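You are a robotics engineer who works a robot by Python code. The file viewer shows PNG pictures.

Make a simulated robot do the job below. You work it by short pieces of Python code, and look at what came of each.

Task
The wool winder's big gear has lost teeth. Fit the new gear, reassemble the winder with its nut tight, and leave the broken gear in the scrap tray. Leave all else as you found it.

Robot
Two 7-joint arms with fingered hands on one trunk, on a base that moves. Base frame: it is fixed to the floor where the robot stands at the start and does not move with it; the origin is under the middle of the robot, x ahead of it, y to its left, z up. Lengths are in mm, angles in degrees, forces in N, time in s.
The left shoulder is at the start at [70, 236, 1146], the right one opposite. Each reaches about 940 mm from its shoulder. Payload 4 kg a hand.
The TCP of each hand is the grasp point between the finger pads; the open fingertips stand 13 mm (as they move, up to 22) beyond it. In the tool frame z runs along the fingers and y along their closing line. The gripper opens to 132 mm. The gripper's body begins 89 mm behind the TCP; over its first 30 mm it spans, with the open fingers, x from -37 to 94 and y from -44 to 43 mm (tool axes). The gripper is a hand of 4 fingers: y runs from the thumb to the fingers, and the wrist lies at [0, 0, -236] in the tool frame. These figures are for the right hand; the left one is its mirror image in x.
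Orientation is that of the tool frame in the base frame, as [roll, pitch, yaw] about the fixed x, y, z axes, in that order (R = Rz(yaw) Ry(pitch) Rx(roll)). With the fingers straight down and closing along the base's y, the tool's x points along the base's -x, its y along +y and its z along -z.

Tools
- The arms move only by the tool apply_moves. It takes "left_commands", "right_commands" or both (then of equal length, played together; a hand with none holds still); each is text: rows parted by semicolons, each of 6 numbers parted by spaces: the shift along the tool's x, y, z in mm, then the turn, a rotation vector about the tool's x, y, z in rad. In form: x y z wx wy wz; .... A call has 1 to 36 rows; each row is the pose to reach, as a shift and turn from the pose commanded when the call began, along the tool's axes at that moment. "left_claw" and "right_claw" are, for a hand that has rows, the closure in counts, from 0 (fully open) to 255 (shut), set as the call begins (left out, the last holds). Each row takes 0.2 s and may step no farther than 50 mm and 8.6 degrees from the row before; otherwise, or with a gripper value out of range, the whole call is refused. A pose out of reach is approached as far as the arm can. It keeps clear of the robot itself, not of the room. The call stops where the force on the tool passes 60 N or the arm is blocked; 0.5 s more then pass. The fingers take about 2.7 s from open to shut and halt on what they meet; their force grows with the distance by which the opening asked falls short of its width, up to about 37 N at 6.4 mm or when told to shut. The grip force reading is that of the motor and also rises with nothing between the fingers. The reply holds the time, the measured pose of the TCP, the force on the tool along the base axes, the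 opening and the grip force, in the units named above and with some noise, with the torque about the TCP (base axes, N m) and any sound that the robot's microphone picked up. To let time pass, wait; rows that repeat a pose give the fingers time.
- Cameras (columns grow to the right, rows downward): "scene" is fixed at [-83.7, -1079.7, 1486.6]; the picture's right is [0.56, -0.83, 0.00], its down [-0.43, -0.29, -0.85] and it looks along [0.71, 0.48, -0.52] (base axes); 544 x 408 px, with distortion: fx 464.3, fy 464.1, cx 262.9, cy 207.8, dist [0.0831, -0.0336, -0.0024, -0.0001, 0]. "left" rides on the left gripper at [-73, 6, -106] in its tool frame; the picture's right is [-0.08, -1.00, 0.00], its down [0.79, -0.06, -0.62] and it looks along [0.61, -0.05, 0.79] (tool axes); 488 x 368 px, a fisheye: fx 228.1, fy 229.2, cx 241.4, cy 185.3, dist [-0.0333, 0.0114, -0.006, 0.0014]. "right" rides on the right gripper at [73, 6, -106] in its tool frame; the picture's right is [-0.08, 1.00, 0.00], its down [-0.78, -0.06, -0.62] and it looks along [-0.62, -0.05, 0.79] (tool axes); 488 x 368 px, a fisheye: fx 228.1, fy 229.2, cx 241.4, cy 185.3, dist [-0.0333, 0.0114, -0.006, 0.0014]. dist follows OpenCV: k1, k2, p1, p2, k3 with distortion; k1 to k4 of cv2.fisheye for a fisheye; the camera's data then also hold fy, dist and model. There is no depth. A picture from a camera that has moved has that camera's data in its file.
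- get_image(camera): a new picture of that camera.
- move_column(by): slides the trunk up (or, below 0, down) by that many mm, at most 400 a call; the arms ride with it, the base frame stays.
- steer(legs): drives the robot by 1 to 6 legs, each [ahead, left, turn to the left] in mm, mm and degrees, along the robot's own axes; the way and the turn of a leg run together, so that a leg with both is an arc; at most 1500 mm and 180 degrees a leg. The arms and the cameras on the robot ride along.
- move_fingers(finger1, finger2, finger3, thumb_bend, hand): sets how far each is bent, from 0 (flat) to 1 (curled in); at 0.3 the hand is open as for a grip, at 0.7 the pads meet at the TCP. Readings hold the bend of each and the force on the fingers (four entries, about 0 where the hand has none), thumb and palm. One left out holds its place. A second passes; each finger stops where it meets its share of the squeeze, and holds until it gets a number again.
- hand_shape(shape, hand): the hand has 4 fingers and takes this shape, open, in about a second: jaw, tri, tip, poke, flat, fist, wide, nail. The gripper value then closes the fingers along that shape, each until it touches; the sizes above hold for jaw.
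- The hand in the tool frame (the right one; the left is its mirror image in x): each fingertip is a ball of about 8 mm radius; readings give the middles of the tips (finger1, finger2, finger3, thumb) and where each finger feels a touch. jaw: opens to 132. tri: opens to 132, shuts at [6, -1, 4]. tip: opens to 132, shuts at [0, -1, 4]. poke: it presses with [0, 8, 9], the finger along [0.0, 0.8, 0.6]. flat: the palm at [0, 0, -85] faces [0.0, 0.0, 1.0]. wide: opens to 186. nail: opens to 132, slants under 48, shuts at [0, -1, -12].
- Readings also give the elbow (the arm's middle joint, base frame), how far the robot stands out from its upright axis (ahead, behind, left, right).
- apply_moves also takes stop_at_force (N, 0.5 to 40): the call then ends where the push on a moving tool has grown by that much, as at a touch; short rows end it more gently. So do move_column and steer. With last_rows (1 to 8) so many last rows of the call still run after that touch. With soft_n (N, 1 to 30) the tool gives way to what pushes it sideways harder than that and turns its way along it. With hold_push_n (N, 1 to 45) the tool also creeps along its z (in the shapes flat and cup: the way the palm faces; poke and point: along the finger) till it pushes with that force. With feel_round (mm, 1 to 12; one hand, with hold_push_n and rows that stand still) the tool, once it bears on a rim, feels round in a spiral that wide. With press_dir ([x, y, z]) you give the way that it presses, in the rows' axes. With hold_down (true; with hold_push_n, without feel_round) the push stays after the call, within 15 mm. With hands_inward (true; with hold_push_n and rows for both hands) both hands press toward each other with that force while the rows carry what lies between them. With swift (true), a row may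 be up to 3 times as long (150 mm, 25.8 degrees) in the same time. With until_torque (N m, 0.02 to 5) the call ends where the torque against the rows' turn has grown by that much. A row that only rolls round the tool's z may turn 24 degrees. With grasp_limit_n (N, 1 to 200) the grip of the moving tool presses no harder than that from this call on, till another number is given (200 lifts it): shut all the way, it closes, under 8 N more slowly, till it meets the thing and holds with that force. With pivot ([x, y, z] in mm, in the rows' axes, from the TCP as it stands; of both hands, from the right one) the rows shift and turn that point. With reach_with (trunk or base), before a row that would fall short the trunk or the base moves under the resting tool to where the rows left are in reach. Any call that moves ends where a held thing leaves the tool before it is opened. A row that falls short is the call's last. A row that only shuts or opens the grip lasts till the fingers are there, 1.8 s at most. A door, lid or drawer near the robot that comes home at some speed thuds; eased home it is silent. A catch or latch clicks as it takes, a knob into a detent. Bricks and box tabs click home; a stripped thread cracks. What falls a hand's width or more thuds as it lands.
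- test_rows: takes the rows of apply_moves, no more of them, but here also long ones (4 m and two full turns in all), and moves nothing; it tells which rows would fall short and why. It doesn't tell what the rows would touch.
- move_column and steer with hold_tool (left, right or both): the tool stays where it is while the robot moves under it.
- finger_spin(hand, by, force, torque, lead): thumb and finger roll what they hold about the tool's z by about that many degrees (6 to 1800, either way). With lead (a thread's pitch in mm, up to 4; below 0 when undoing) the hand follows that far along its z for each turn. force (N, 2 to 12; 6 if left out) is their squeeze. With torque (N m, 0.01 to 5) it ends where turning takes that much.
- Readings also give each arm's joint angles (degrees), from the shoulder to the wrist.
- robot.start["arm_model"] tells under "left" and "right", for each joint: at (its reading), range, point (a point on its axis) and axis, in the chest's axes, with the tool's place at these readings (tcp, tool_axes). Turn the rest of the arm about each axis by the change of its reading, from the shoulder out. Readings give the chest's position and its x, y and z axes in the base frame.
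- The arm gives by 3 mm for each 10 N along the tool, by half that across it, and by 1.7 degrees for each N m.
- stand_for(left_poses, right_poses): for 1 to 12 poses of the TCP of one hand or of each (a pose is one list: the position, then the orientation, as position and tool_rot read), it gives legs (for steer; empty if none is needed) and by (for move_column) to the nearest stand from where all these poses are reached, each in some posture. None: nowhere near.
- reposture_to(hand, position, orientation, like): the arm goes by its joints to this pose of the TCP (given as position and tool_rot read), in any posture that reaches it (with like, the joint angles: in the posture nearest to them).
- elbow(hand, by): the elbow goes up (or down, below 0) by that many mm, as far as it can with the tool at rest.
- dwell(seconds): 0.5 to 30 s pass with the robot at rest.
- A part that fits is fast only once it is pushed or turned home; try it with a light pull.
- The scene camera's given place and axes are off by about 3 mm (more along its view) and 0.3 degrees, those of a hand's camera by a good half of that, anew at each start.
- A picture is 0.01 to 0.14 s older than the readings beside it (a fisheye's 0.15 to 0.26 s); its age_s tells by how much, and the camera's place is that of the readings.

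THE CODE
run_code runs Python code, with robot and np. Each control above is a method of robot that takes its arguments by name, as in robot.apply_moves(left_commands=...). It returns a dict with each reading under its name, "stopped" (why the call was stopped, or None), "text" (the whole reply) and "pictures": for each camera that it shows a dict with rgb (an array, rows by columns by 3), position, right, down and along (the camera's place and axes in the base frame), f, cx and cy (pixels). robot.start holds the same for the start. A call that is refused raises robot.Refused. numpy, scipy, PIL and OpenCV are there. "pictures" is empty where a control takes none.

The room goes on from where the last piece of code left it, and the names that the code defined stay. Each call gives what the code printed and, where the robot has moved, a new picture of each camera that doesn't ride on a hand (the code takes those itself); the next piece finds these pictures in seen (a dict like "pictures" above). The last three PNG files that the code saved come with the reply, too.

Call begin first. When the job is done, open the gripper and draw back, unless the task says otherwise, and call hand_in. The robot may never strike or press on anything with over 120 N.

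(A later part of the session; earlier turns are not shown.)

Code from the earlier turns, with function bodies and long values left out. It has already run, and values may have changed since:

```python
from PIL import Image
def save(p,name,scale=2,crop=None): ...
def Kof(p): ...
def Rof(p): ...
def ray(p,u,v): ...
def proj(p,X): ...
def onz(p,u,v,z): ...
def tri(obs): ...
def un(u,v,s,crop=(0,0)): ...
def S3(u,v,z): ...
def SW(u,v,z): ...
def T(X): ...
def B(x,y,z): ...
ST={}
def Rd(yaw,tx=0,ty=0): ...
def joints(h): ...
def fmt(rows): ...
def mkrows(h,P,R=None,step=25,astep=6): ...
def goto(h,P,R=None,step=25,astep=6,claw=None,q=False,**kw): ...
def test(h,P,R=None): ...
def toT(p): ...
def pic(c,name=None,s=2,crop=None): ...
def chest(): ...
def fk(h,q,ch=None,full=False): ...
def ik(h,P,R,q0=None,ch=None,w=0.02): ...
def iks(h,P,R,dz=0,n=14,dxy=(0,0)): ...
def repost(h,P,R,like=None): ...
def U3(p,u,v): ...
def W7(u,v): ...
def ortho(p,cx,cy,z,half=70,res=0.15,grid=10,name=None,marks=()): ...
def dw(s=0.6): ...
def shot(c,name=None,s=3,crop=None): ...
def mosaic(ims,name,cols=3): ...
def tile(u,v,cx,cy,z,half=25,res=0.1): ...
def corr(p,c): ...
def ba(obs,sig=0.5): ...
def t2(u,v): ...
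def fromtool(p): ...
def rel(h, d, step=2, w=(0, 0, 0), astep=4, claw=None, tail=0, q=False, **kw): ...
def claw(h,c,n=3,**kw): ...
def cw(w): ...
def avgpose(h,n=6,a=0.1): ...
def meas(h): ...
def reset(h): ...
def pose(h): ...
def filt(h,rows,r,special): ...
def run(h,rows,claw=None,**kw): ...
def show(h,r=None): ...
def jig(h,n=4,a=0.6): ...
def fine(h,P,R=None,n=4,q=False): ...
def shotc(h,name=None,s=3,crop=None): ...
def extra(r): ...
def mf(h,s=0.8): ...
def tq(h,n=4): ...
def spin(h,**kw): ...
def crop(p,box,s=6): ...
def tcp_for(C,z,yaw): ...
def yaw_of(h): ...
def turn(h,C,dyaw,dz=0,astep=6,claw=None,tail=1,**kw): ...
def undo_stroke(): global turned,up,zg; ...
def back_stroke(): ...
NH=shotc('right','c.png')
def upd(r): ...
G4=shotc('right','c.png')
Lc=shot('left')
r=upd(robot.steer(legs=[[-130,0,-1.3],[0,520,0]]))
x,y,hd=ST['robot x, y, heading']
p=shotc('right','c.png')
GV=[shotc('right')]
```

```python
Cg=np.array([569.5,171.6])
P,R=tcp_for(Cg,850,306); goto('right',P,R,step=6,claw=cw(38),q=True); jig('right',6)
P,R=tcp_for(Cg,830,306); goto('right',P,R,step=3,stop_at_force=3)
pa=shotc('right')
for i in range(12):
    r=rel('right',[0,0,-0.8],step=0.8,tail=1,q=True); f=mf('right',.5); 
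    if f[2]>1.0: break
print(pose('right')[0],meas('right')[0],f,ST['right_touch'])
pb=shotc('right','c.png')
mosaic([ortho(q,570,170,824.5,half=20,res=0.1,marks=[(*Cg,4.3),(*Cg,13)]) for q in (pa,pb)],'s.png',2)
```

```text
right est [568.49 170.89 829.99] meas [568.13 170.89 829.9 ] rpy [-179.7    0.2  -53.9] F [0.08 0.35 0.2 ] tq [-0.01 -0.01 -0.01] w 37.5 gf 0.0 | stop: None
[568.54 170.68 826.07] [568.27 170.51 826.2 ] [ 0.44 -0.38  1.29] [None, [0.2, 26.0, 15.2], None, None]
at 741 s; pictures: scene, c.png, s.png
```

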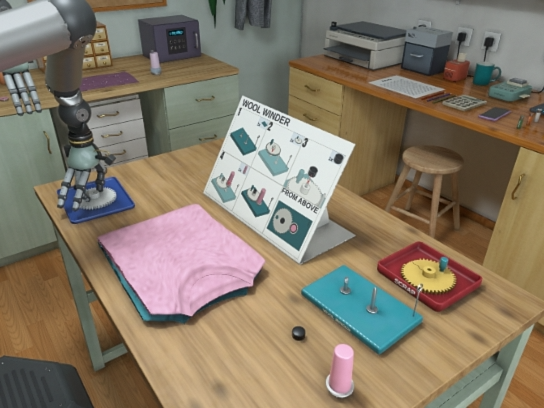

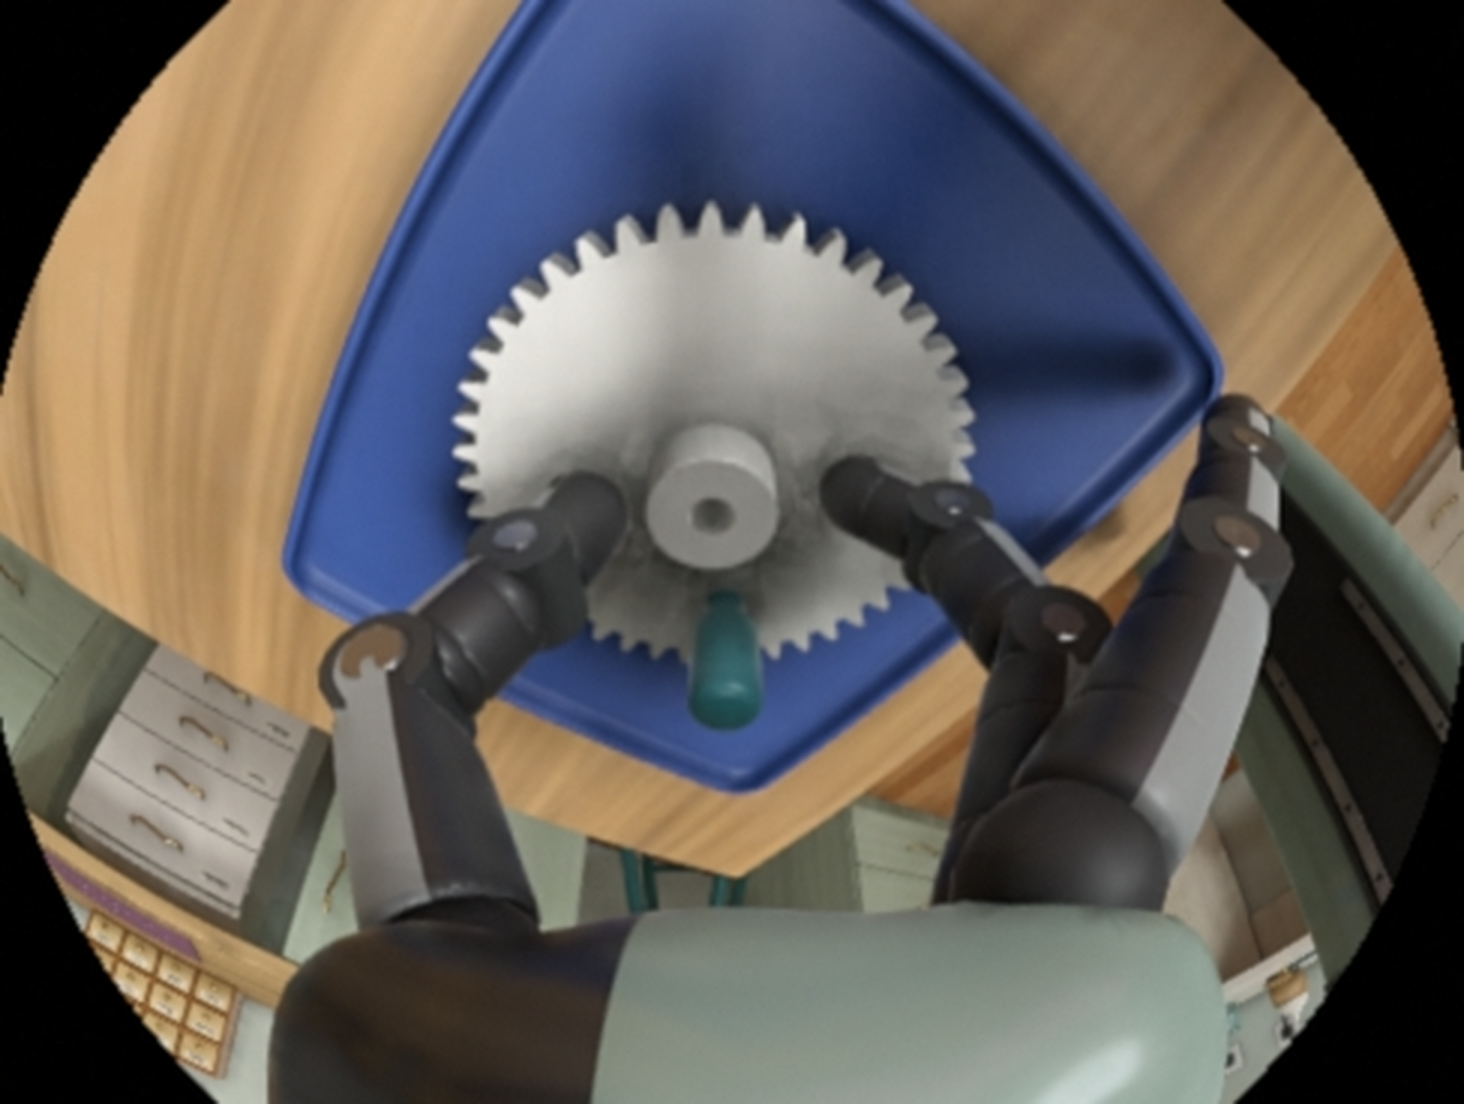

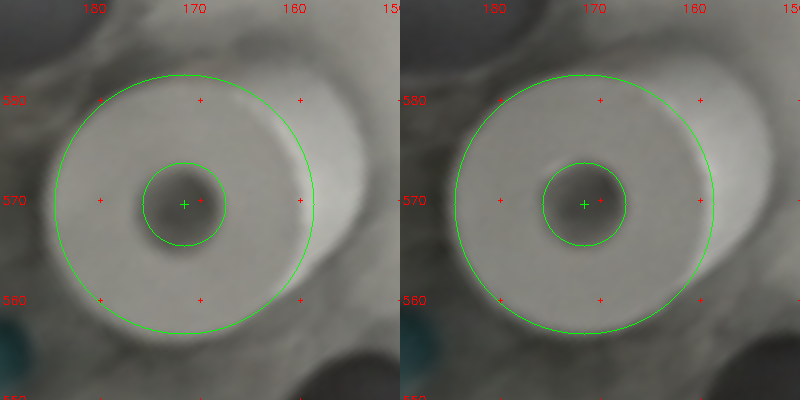

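```python
rel('right',[0.3,0.2,0.4],q=True,tail=1)
claw('right',255,n=5,grasp_limit_n=16); print(mf('right'),ST['right_touch'],ST['right_finger forces'],ST['right_fingertips']); show('right')
rel('right',[0,0,8],step=1,stop_at_force=6,tail=1); print(mf('right'),ST['right_touch'])
rel('right',[0,0,30],step=4,tail=1); print(mf('right'),ST['right_touch'])
H1=shotc('right','c.png')
```

```text
[0.35 0.07 0.1 ] [None, [0.3, 11.3, 5.3], None, [-0.1, -15.5, 3.9]] [0.1, 14.1, 0.1, 0.0, 14.9, 0.0] [[23.0, 77.4, 2.8], [0.2, 15.7, 4.4], [-22.8, 79.1, 2.3], [0.8, -22.9, 2.7]]
right est [568.82 170.86 826.46] meas [568.74 170.69 825.5 ] rpy [-179.7    0.2  -53.9] F [0.34 0.23 0.2 ] tq [-0.   -0.02  0.  ] w 22.8 gf 16.3 | stop: None
right est [568.85 170.97 834.44] meas [569.34 172.51 834.1 ] rpy [-179.7    0.2  -53.9] F [ 0.91  0.13 -0.8 ] tq [ 0.01 -0.02  0.02] w 22.8 gf 15.9 | stop: None
[-0.13 -0.14 -0.98] [None, [0.2, 10.7, 4.5], None, [0.0, -14.7, 3.5]]
right est [568.94 170.95 864.45] meas [569.91 170.7  864.6 ] rpy [-179.7    0.2  -53.9] F [ 0.65 -0.61 -0.8 ] tq [-0.02  0.02 -0.01] w 22.8 gf 16.1 | stop: None
[-0.03  0.01 -1.  ] [None, [-0.1, 11.3, 4.6], None, [-0.3, -16.0, 3.9]]
at 750 s; pictures: scene, c.png
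```

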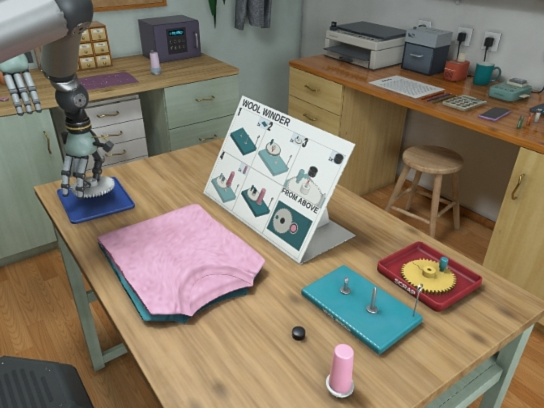

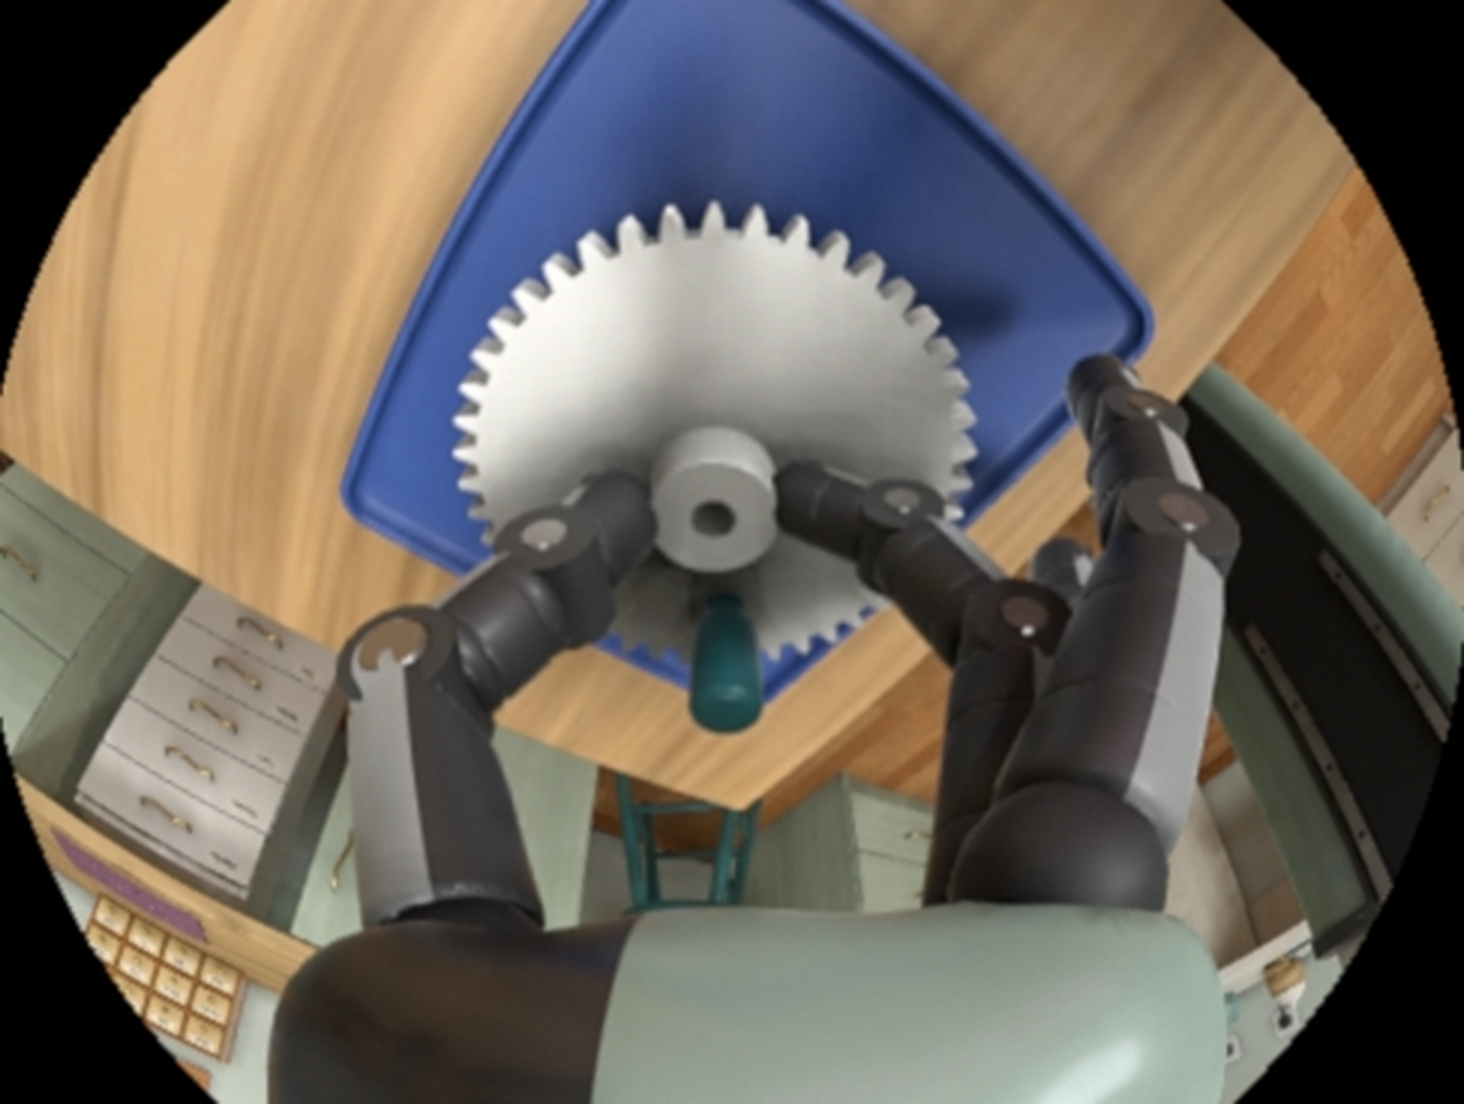

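```python
goto('right',[570,170,975],Rd(290),step=12,astep=3,q=True)
goto('right',[600,0,975],Rd(217),step=12,astep=4); joints('right')
r=upd(robot.steer(legs=[[0,-520,0]])); extra(r); x,y,hd=ST['robot x, y, heading']; b=T([x,y,0]); print(b,hd+20.5)
r=upd(robot.steer(legs=[[float(259-b[0]),float(-417-b[1]),float(-(hd+20.5))]])); extra(r); reset('right'); reset('left'); show('right'); show('left')
x,y,hd=ST['robot x, y, heading']; print(T([x,y,0]),hd+20.5)
goto('right',[790,-534,915],Rd(217),step=12); jig('right',6)
H2=shotc('right','c.png')
```

```text
right est [600.04   0.13 975.17] meas [600.05   0.15 975.2 ] rpy [-180.    -0.1 -143. ] F [ 0.5   0.08 -0.6 ] tq [-0.01 -0.   -0.03] w 22.8 gf 15.6 | stop: None
right [115.6, 26.1, -115.8, 114.5, -68.0, 15.0, 49.8] elbow [ 503.55 -256.6  1383.8 ]
>> right_touch: [-, [-0.9, 11.3, 4.8], -, [-1.3, -15.1, 3.1]]
[ 137.63 -414.66    0.  ] -0.1999999999999993
>> right_touch: [-, [-1.5, 10.9, 5.0], -, [0.5, -15.8, 3.2]]
right est [ 724.64 -526.68  974.1 ] meas [ 724.64 -526.68  974.1 ] rpy [-179.9   -0.3 -143.6] F [-0.82  0.76 -1.5 ] tq [-0.05 -0.01  0.  ] w 22.8 gf 15.4 | stop: None
left est [ 622.73  -99.63 1027.5 ] meas [ 622.73  -99.63 1027.5 ] rpy [180.    0.3  -1.2] F [0.02 0.22 0.  ] tq [0.02 0.02 0.  ] w 132.0 gf 0.1 | stop: None
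[ 255.36 -417.72    0.  ] 0.10000000000000142
right est [ 789.67 -533.05  914.67] meas [ 789.39 -532.26  914.4 ] rpy [ 179.8    0.  -143.1] F [-0.36  0.4  -0.8 ] tq [-0.    0.04 -0.01] w 22.8 gf 16.2 | stop: None
at 768 s; pictures: scene, c.png
```

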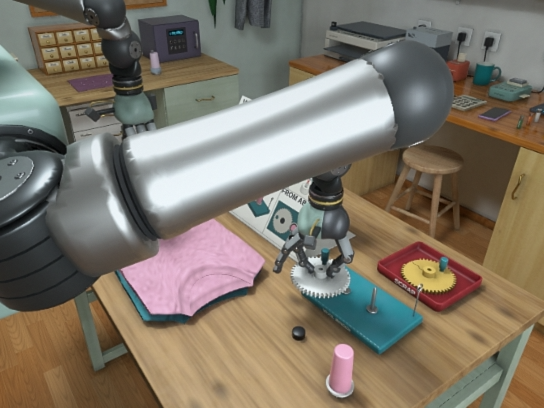

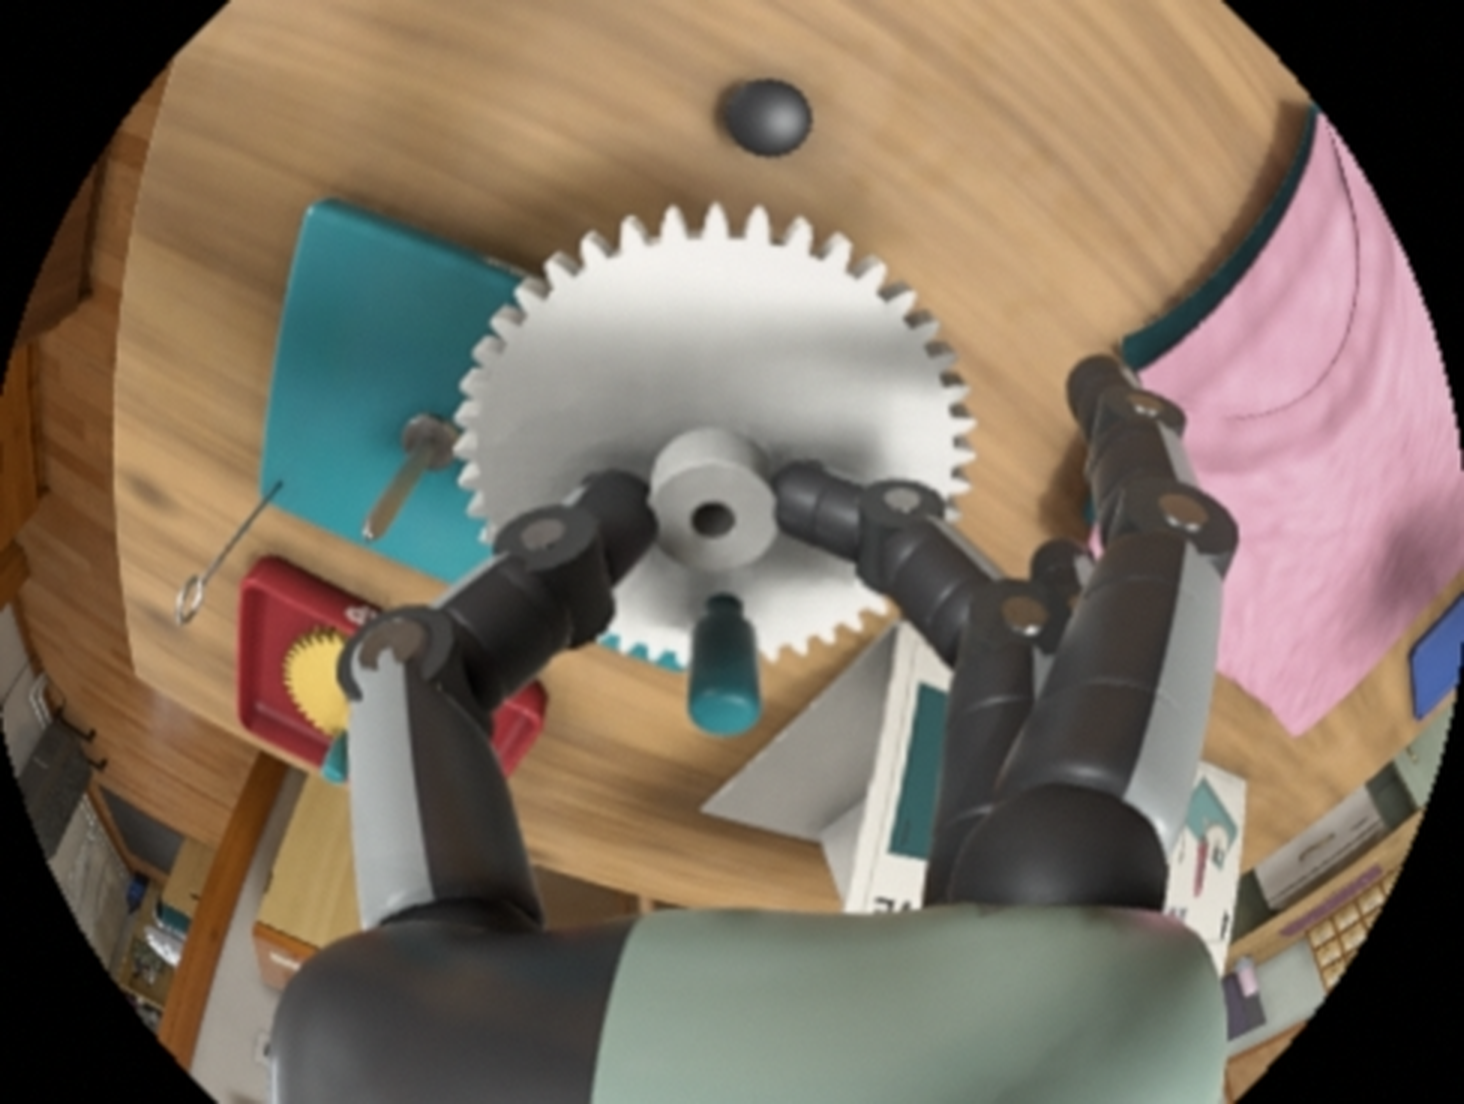

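```python
goto('right',[865.4,-533,930.1],Rd(217),step=10); jig('right',6); goto('right',[865.4,-533,930.1],Rd(217))
H3=shotc('right')
def intool(p,u,v,zt):
    o,d=ray(p,u,v); P,R=p['tool']; o=R.T@(o-P); d=R.T@d; return o+d*(zt-o[2])/d[2]
print('old hole',intool(G4,*un(716,515,3),0.8),'new',intool(H3,*un(713,519,3),0.8))
mosaic([crop(q,(90,60,300,260),4) for q in (G4,H3)],'s.png',2)
mosaic([ortho(q,871,-604,823,half=25,res=0.1,marks=[(871.4,-604,11)]) for q in (G4,H3)],'o.png',2)
```

```text
right est [ 865.26 -533.03  930.1 ] meas [ 864.76 -533.11  930.1 ] rpy [-179.7    0.  -143. ] F [ 0.55 -0.33 -1.2 ] tq [0.   0.04 0.01] w 22.8 gf 16.0 | stop: None
right est [ 865.39 -532.96  930.05] meas [ 865.31 -532.59  929.6 ] rpy [ 179.7   -0.2 -143. ] F [-0.69  0.7  -1.1 ] tq [ 0.04  0.05 -0.02] w 22.8 gf 16.0 | stop: None
old hole [ 0.4  -0.58  0.8 ] new [-0.05 -1.13  0.8 ]
at 774 s; pictures: scene, s.png, o.png
```

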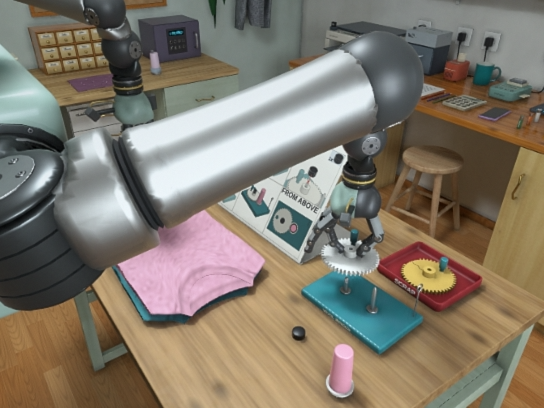

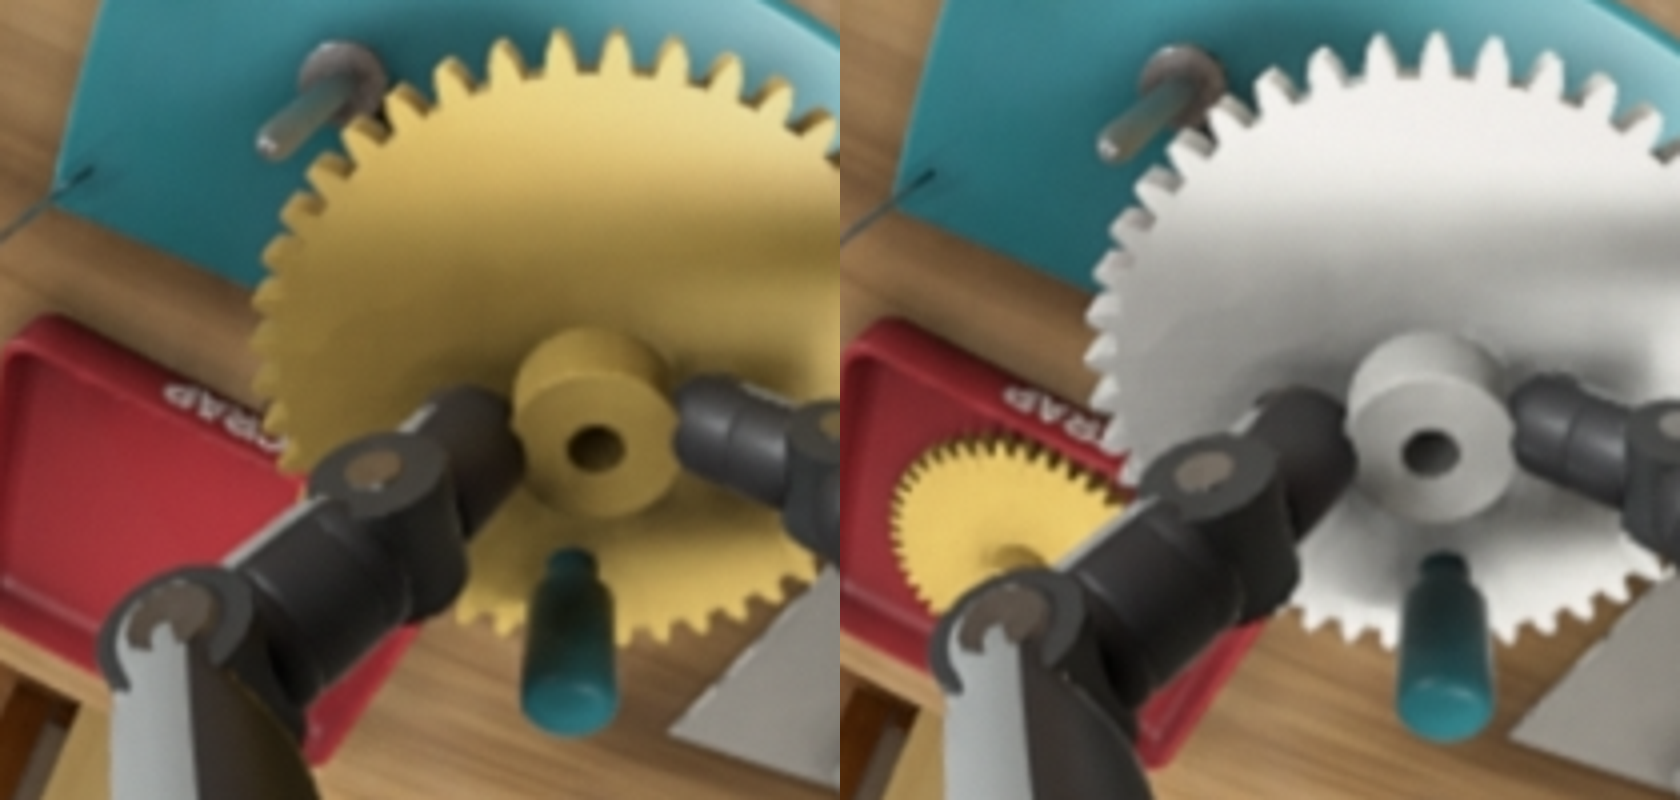

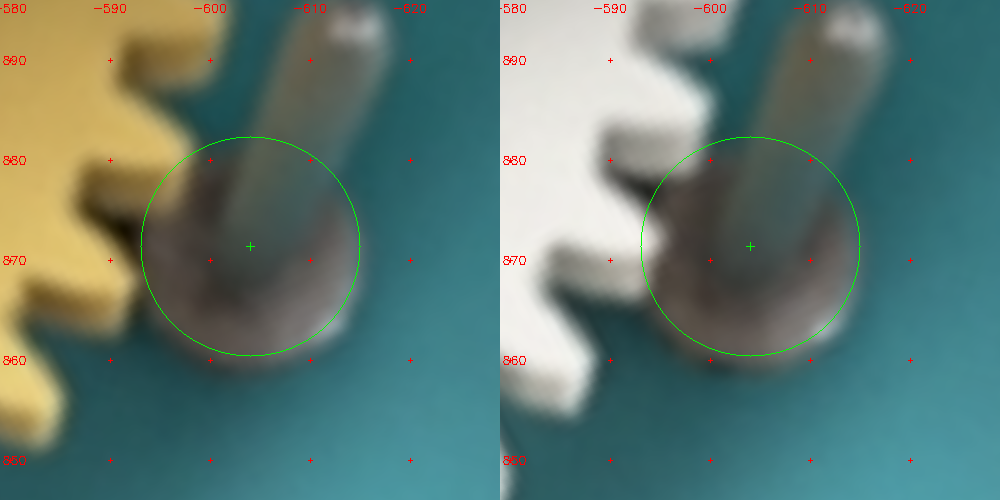

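```python
goto('right',[865.1,-532.6,888],Rd(217),step=5); jig('right',6); goto('right',[865.1,-532.6,884],Rd(217),step=2)
for i in range(10):
    r=rel('right',[0,0,-1.5],step=0.75,tail=1,q=True); f=mf('right',.5); print(pose('right')[0],f,T(ST['right_torque']))
    if f[2]>1.0 or np.linalg.norm(f[:2])>3: break
H4=shotc('right','c.png')
```

```text
right est [ 865.01 -532.53  888.18] meas [ 864.34 -531.99  889.5 ] rpy [ 179.7   -0.2 -143. ] F [-0.47  0.68 -1.9 ] tq [-0.01  0.03  0.04] w 22.8 gf 16.2 | stop: None
right est [ 865.11 -532.64  884.11] meas [ 865.3  -533.13  885.5 ] rpy [-179.8    0.4 -143. ] F [-0.02 -0.22 -0.7 ] tq [0.02 0.02 0.01] w 22.8 gf 15.9 | stop: None
[ 865.08 -532.63  882.59] [ 0.01 -0.31 -0.97] [-0.01  0.03  0.02]
[ 865.09 -532.63  881.11] [-0.57 -0.02 -0.9 ] [-0.02  0.   -0.03]
[ 865.16 -532.6   879.64] [ 0.4  -0.43 -1.24] [ 0.02 -0.02  0.  ]
[ 865.13 -532.63  878.19] [ 0.5   0.14 -1.1 ] [ 0.02 -0.05  0.01]
[ 865.1  -532.67  876.68] [-0.04  0.38 -0.71] [ 0.01 -0.04 -0.02]
[ 865.11 -532.65  875.2 ] [-0.81  0.03 -1.35] [-0.06 -0.03 -0.02]
[ 865.11 -532.7   873.72] [ 0.11 -0.35 -0.75] [0.01 0.01 0.04]
[ 865.17 -532.72  872.24] [-0.56  0.49 -1.06] [0.01 0.05 0.02]
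[ 865.18 -532.73  870.72] [ 0.08 -0.11 -0.77] [-0.01  0.04 -0.03]
[ 865.16 -532.74  869.22] [ 0.14 -0.62 -0.53] [-0.04  0.01  0.02]
at 793 s; pictures: scene, c.png
```

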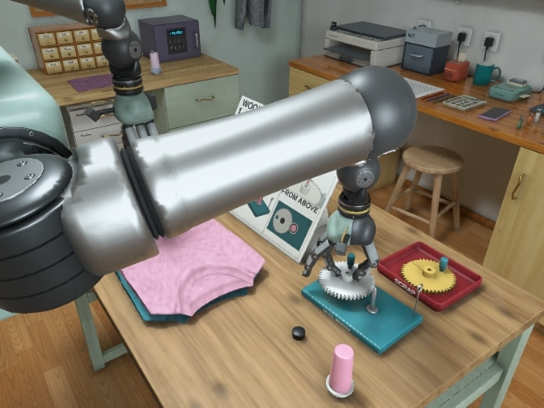

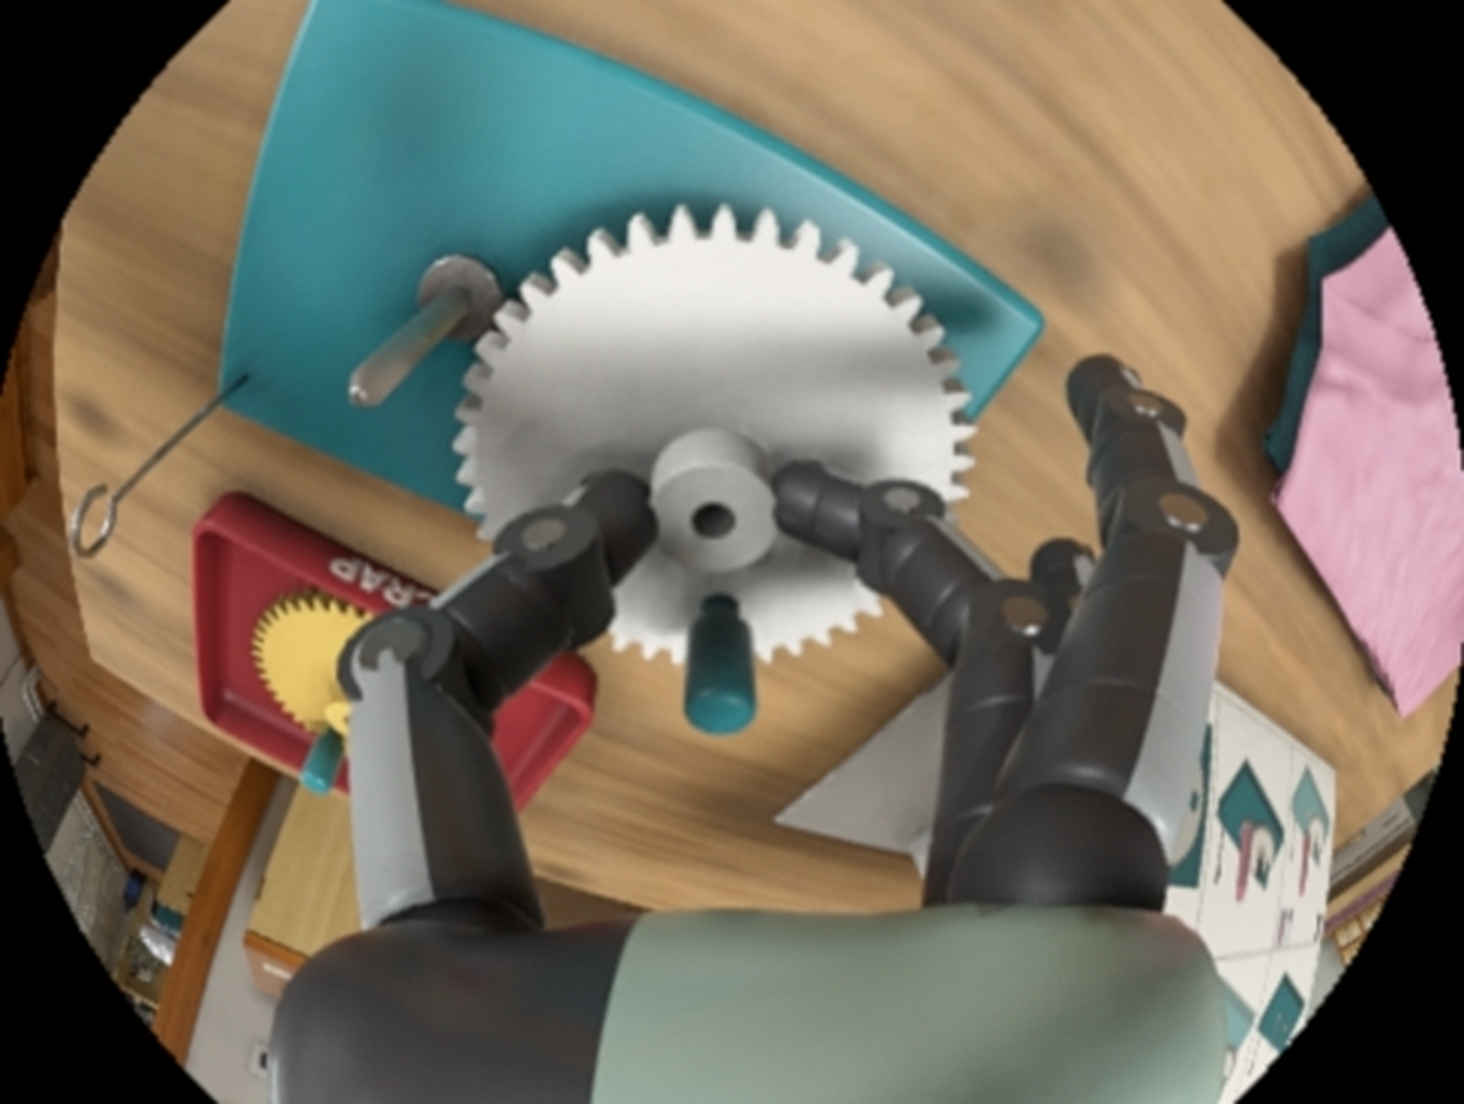

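```python
for i in range(22):
    d=2 if pose('right')[0][2]>850 else 0.8
    r=rel('right',[0,0,-d],step=1,tail=1,q=True); f=mf('right',.5); print(pose('right')[0],f)
    if f[2]>2.0 or np.linalg.norm(f[:2])>3.5: break
H5=shotc('right','c.png')
```

```text
[ 865.09 -532.75  867.2 ] [ 0.6  -0.72 -1.21]
[ 865.08 -532.75  865.24] [ 0.16 -0.49 -1.04]
[ 865.08 -532.77  863.27] [-0.57  0.14 -1.12]
[ 865.05 -532.8   861.29] [-0.14 -0.19 -1.36]
[ 864.98 -532.76  859.39] [ 0.19 -0.02 -1.06]
[ 864.95 -532.75  857.37] [-0.44 -0.86 -0.51]
[ 864.95 -532.78  855.41] [-0.2  -0.77 -1.02]
[ 864.91 -532.8   853.44] [ 0.35 -1.43 -0.47]
[ 864.91 -532.76  851.43] [-0.45 -0.71 -0.57]
[ 864.89 -532.81  849.47] [-1.08  0.07 -0.74]
[ 864.92 -532.78  848.62] [-0.2   0.2  -1.23]
[ 864.94 -532.84  847.78] [-0.33 -0.1  -0.95]
[ 864.95 -532.88  846.95] [-0.39  0.31 -1.15]
[ 864.97 -532.92  846.15] [-0.72  0.56 -0.58]
[ 864.98 -532.95  845.39] [-0.44  0.72 -1.01]
[ 865.   -532.98  844.64] [-1.17  0.24  1.52]
[ 865.01 -533.01  843.92] [-1.09 -1.29  4.37]
at 812 s; pictures: scene, c.png
```

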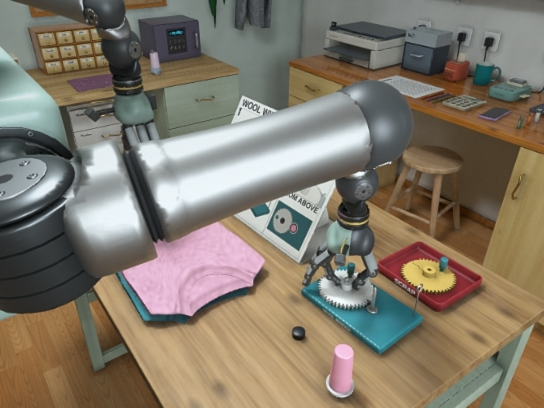

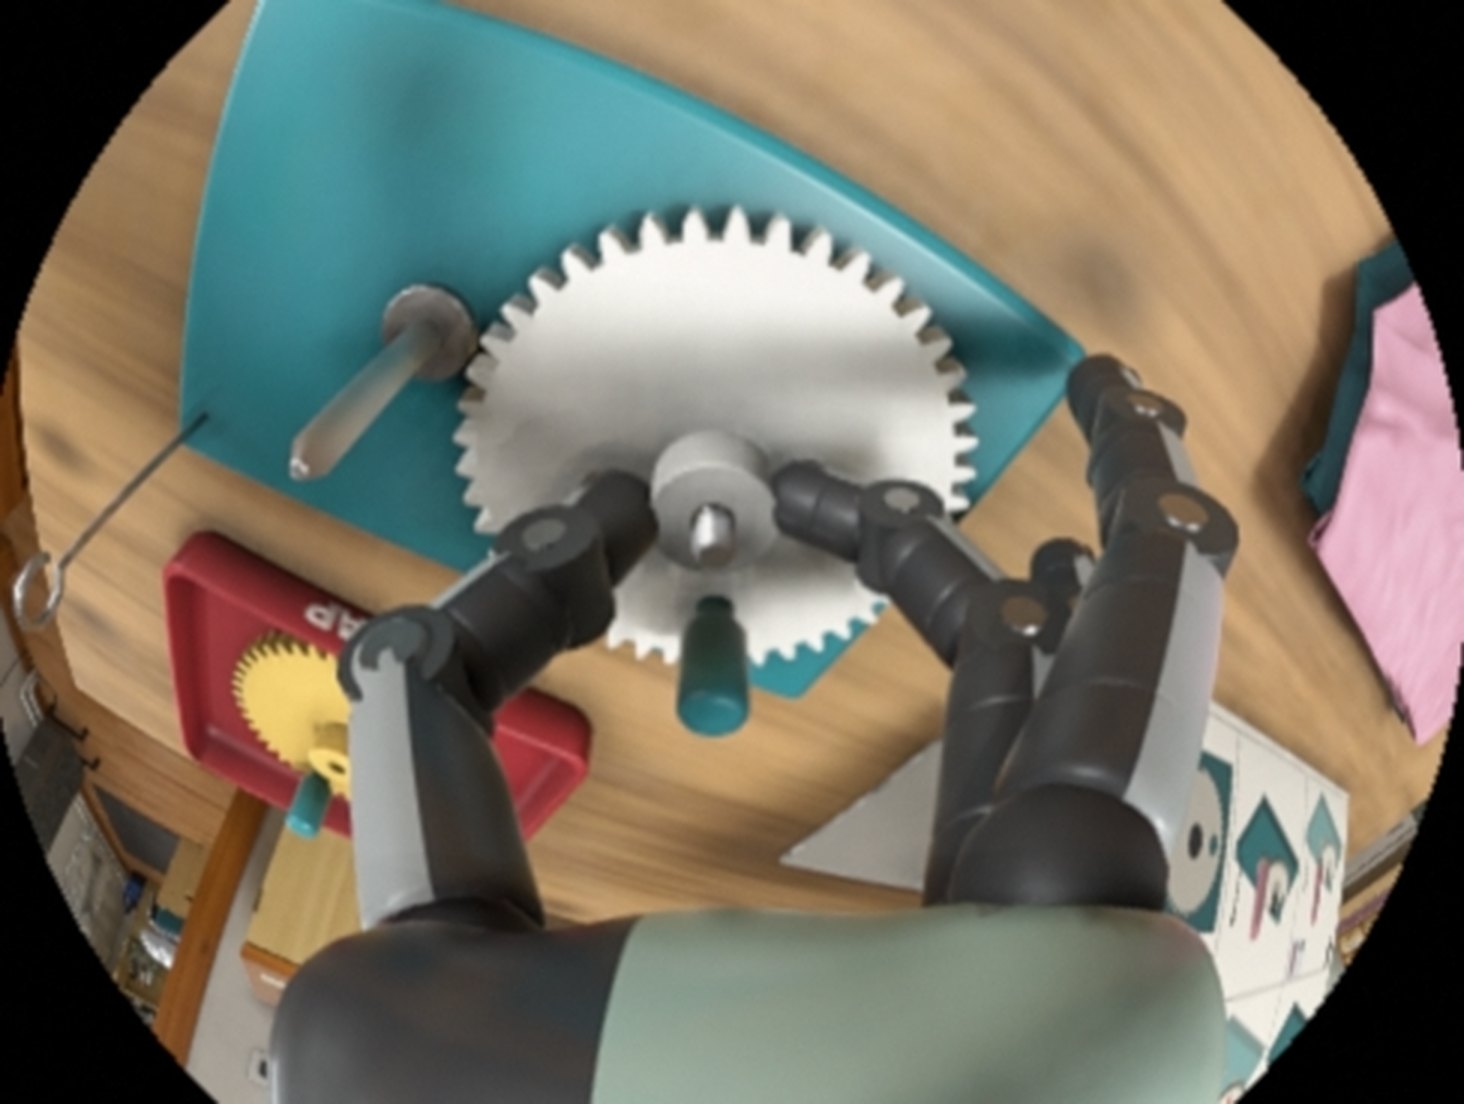

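```python
rel('right',[0,0,1.8],q=True,tail=1); claw('right',cw(40),n=5); print(mf('right'))
rel('right',[0,0,25],step=4,stop_at_force=4,q=True); goto('right',[866.5,-534,905],Rd(217),step=10); jig('right',6)
H6=shotc('right','c.png')
goto('right',[721,-558,905],Rd(200),step=15,q=True)
goto('right',[721,-558,865],Rd(190),step=10,q=True); jig('right',6); NA=[shotc('right')]
goto('right',[720,-560,860],Rd(270),step=10,q=True); jig('right',6); NA.append(shotc('right')); show('right')
mosaic([ortho(q,720,-561,817,half=20,res=0.1,marks=[(720,-561,12)]) for q in NA]+[ortho(H6,866,-534,845,half=20,res=0.1,marks=[(866,-533.6,13),(866,-533.6,4)])],'s.png',3)
```

```text
[-0.58 -0.31  4.59]
right est [ 866.44 -534.02  904.91] meas [ 865.72 -534.25  903.9 ] rpy [ 179.9   -0.3 -143. ] F [-0.06 -0.13  0.5 ] tq [ 0.03 -0.01 -0.03] w 39.2 gf 0.1 | stop: None
right est [ 719.78 -560.64  860.1 ] meas [ 720.43 -560.82  858.9 ] rpy [-180.     0.   -90.4] F [-0.18  0.47  0.6 ] tq [-0.01 -0.04  0.  ] w 39.2 gf 0.0 | stop: None
at 840 s; pictures: scene, c.png, s.png
```

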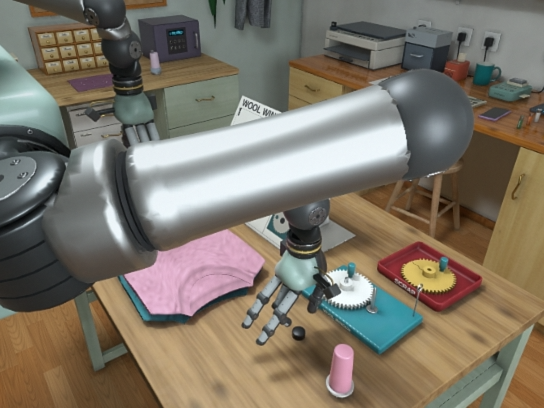

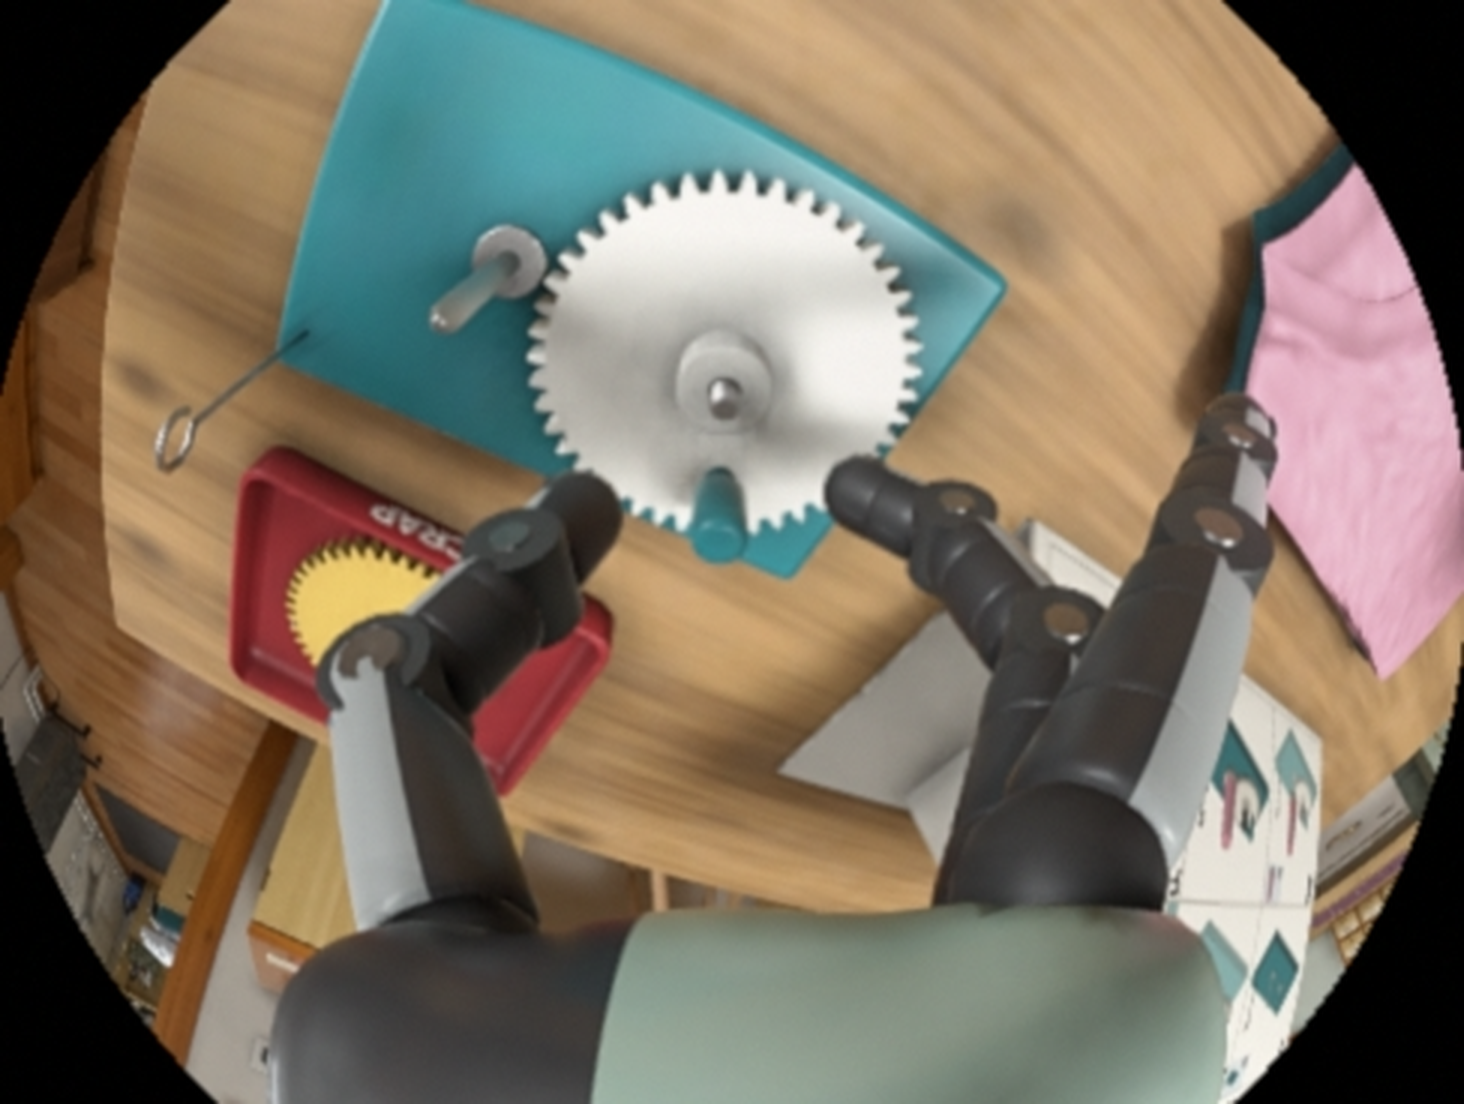

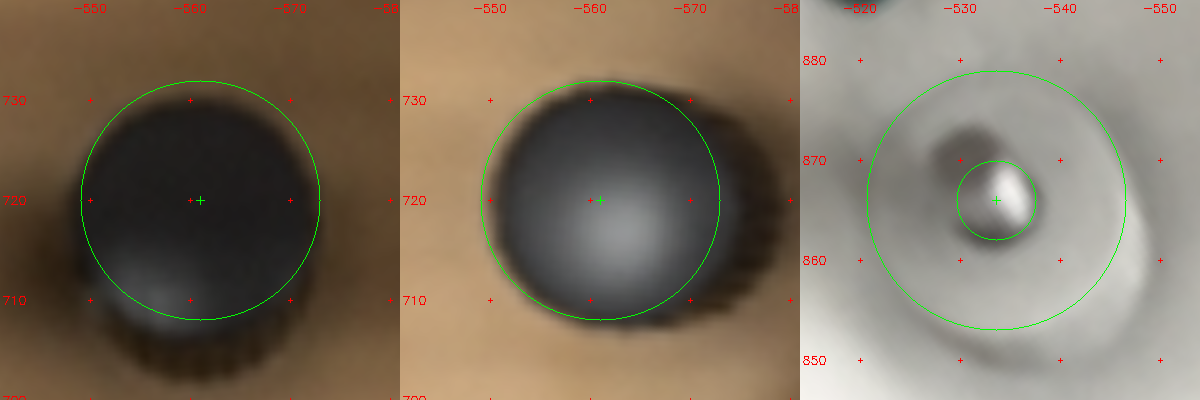

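```python
Cn=np.array([719.4,-560.8])
P,R=tcp_for(Cn,830,270); goto('right',P,R,step=6,claw=cw(36),q=True); jig('right',4)
P,R=tcp_for(Cn,817,270); goto('right',P,R,step=2,stop_at_force=3)
for i in range(8):
    r=rel('right',[0,0,-0.7],step=0.8,tail=1,q=True); f=mf('right',.5); 
    if f[2]>1.0: break
print(pose('right')[0],f,ST['right_touch'])
rel('right',[0,0,0.8],q=True,tail=1)
claw('right',255,n=5,grasp_limit_n=10); print(mf('right'),ST['right_touch'],ST['right_finger forces']); show('right')
rel('right',[0,0,10],step=2,tail=1,q=True); rel('right',[0,0,75],step=10,tail=1); print(mf('right'),ST['right_touch'])
P,R=tcp_for([865.4,-533.5],902.4,266); goto('right',P,R,step=12); jig('right',6); goto('right',P,R)
NB=shotc('right','c.png')
mosaic([crop(q,(195,110,285,210)) for q in (NH,NB)],'s.png',2)
print(NH['tool'][0],NB['tool'][0])
```

```text
right est [ 718.07 -560.82  816.92] meas [ 716.76 -561.01  816.1 ] rpy [179.9  -0.1 -90.1] F [ 0.64 -0.29 -0.2 ] tq [ 0.02 -0.02  0.01] w 34.8 gf 0.0 | stop: None
[ 717.78 -560.77  814.21] [0.09 0.5  1.32] [None, [0.1, 24.9, 15.4], None, [0.4, -31.0, 13.7]]
[-0.19  0.16  0.08] [None, [0.5, 11.3, 4.1], None, [0.8, -12.2, 1.2]] [0.0, 8.8, 0.1, 0.1, 8.5, 0.0]
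right est [ 717.73 -560.76  814.96] meas [ 717.16 -560.65  814.4 ] rpy [179.9   0.  -90.1] F [ 0.41 -0.81 -0.4 ] tq [-0.02  0.    0.  ] w 20.8 gf 9.7 | stop: None
right est [ 717.81 -560.88  899.91] meas [ 717.74 -561.07  900.1 ] rpy [179.9   0.  -90.1] F [ 0.    0.85 -0.1 ] tq [ 0.01 -0.03 -0.02] w 20.8 gf 10.2 | stop: None
[ 0.06 -0.05 -0.23] [None, [0.9, 12.1, 4.6], None, [-0.2, -11.8, 1.2]]
right est [ 864.05 -532.46  902.76] meas [ 863.88 -531.31  903.2 ] rpy [-179.7   -0.1  -93.5] F [ 0.82  0.09 -0.2 ] tq [-0.04  0.04 -0.01] w 20.7 gf 9.8 | stop: None
right est [ 864.23 -533.36  902.32] meas [ 864.47 -532.9   901.7 ] rpy [179.8   0.3 -94.1] F [0.18 0.39 0.3 ] tq [-0.   -0.02  0.02] w 20.7 gf 10.2 | stop: None
[ 865.06 -533.31  902.44] [ 864.23 -533.36  902.32]
at 865 s; pictures: scene, c.png, s.png
```

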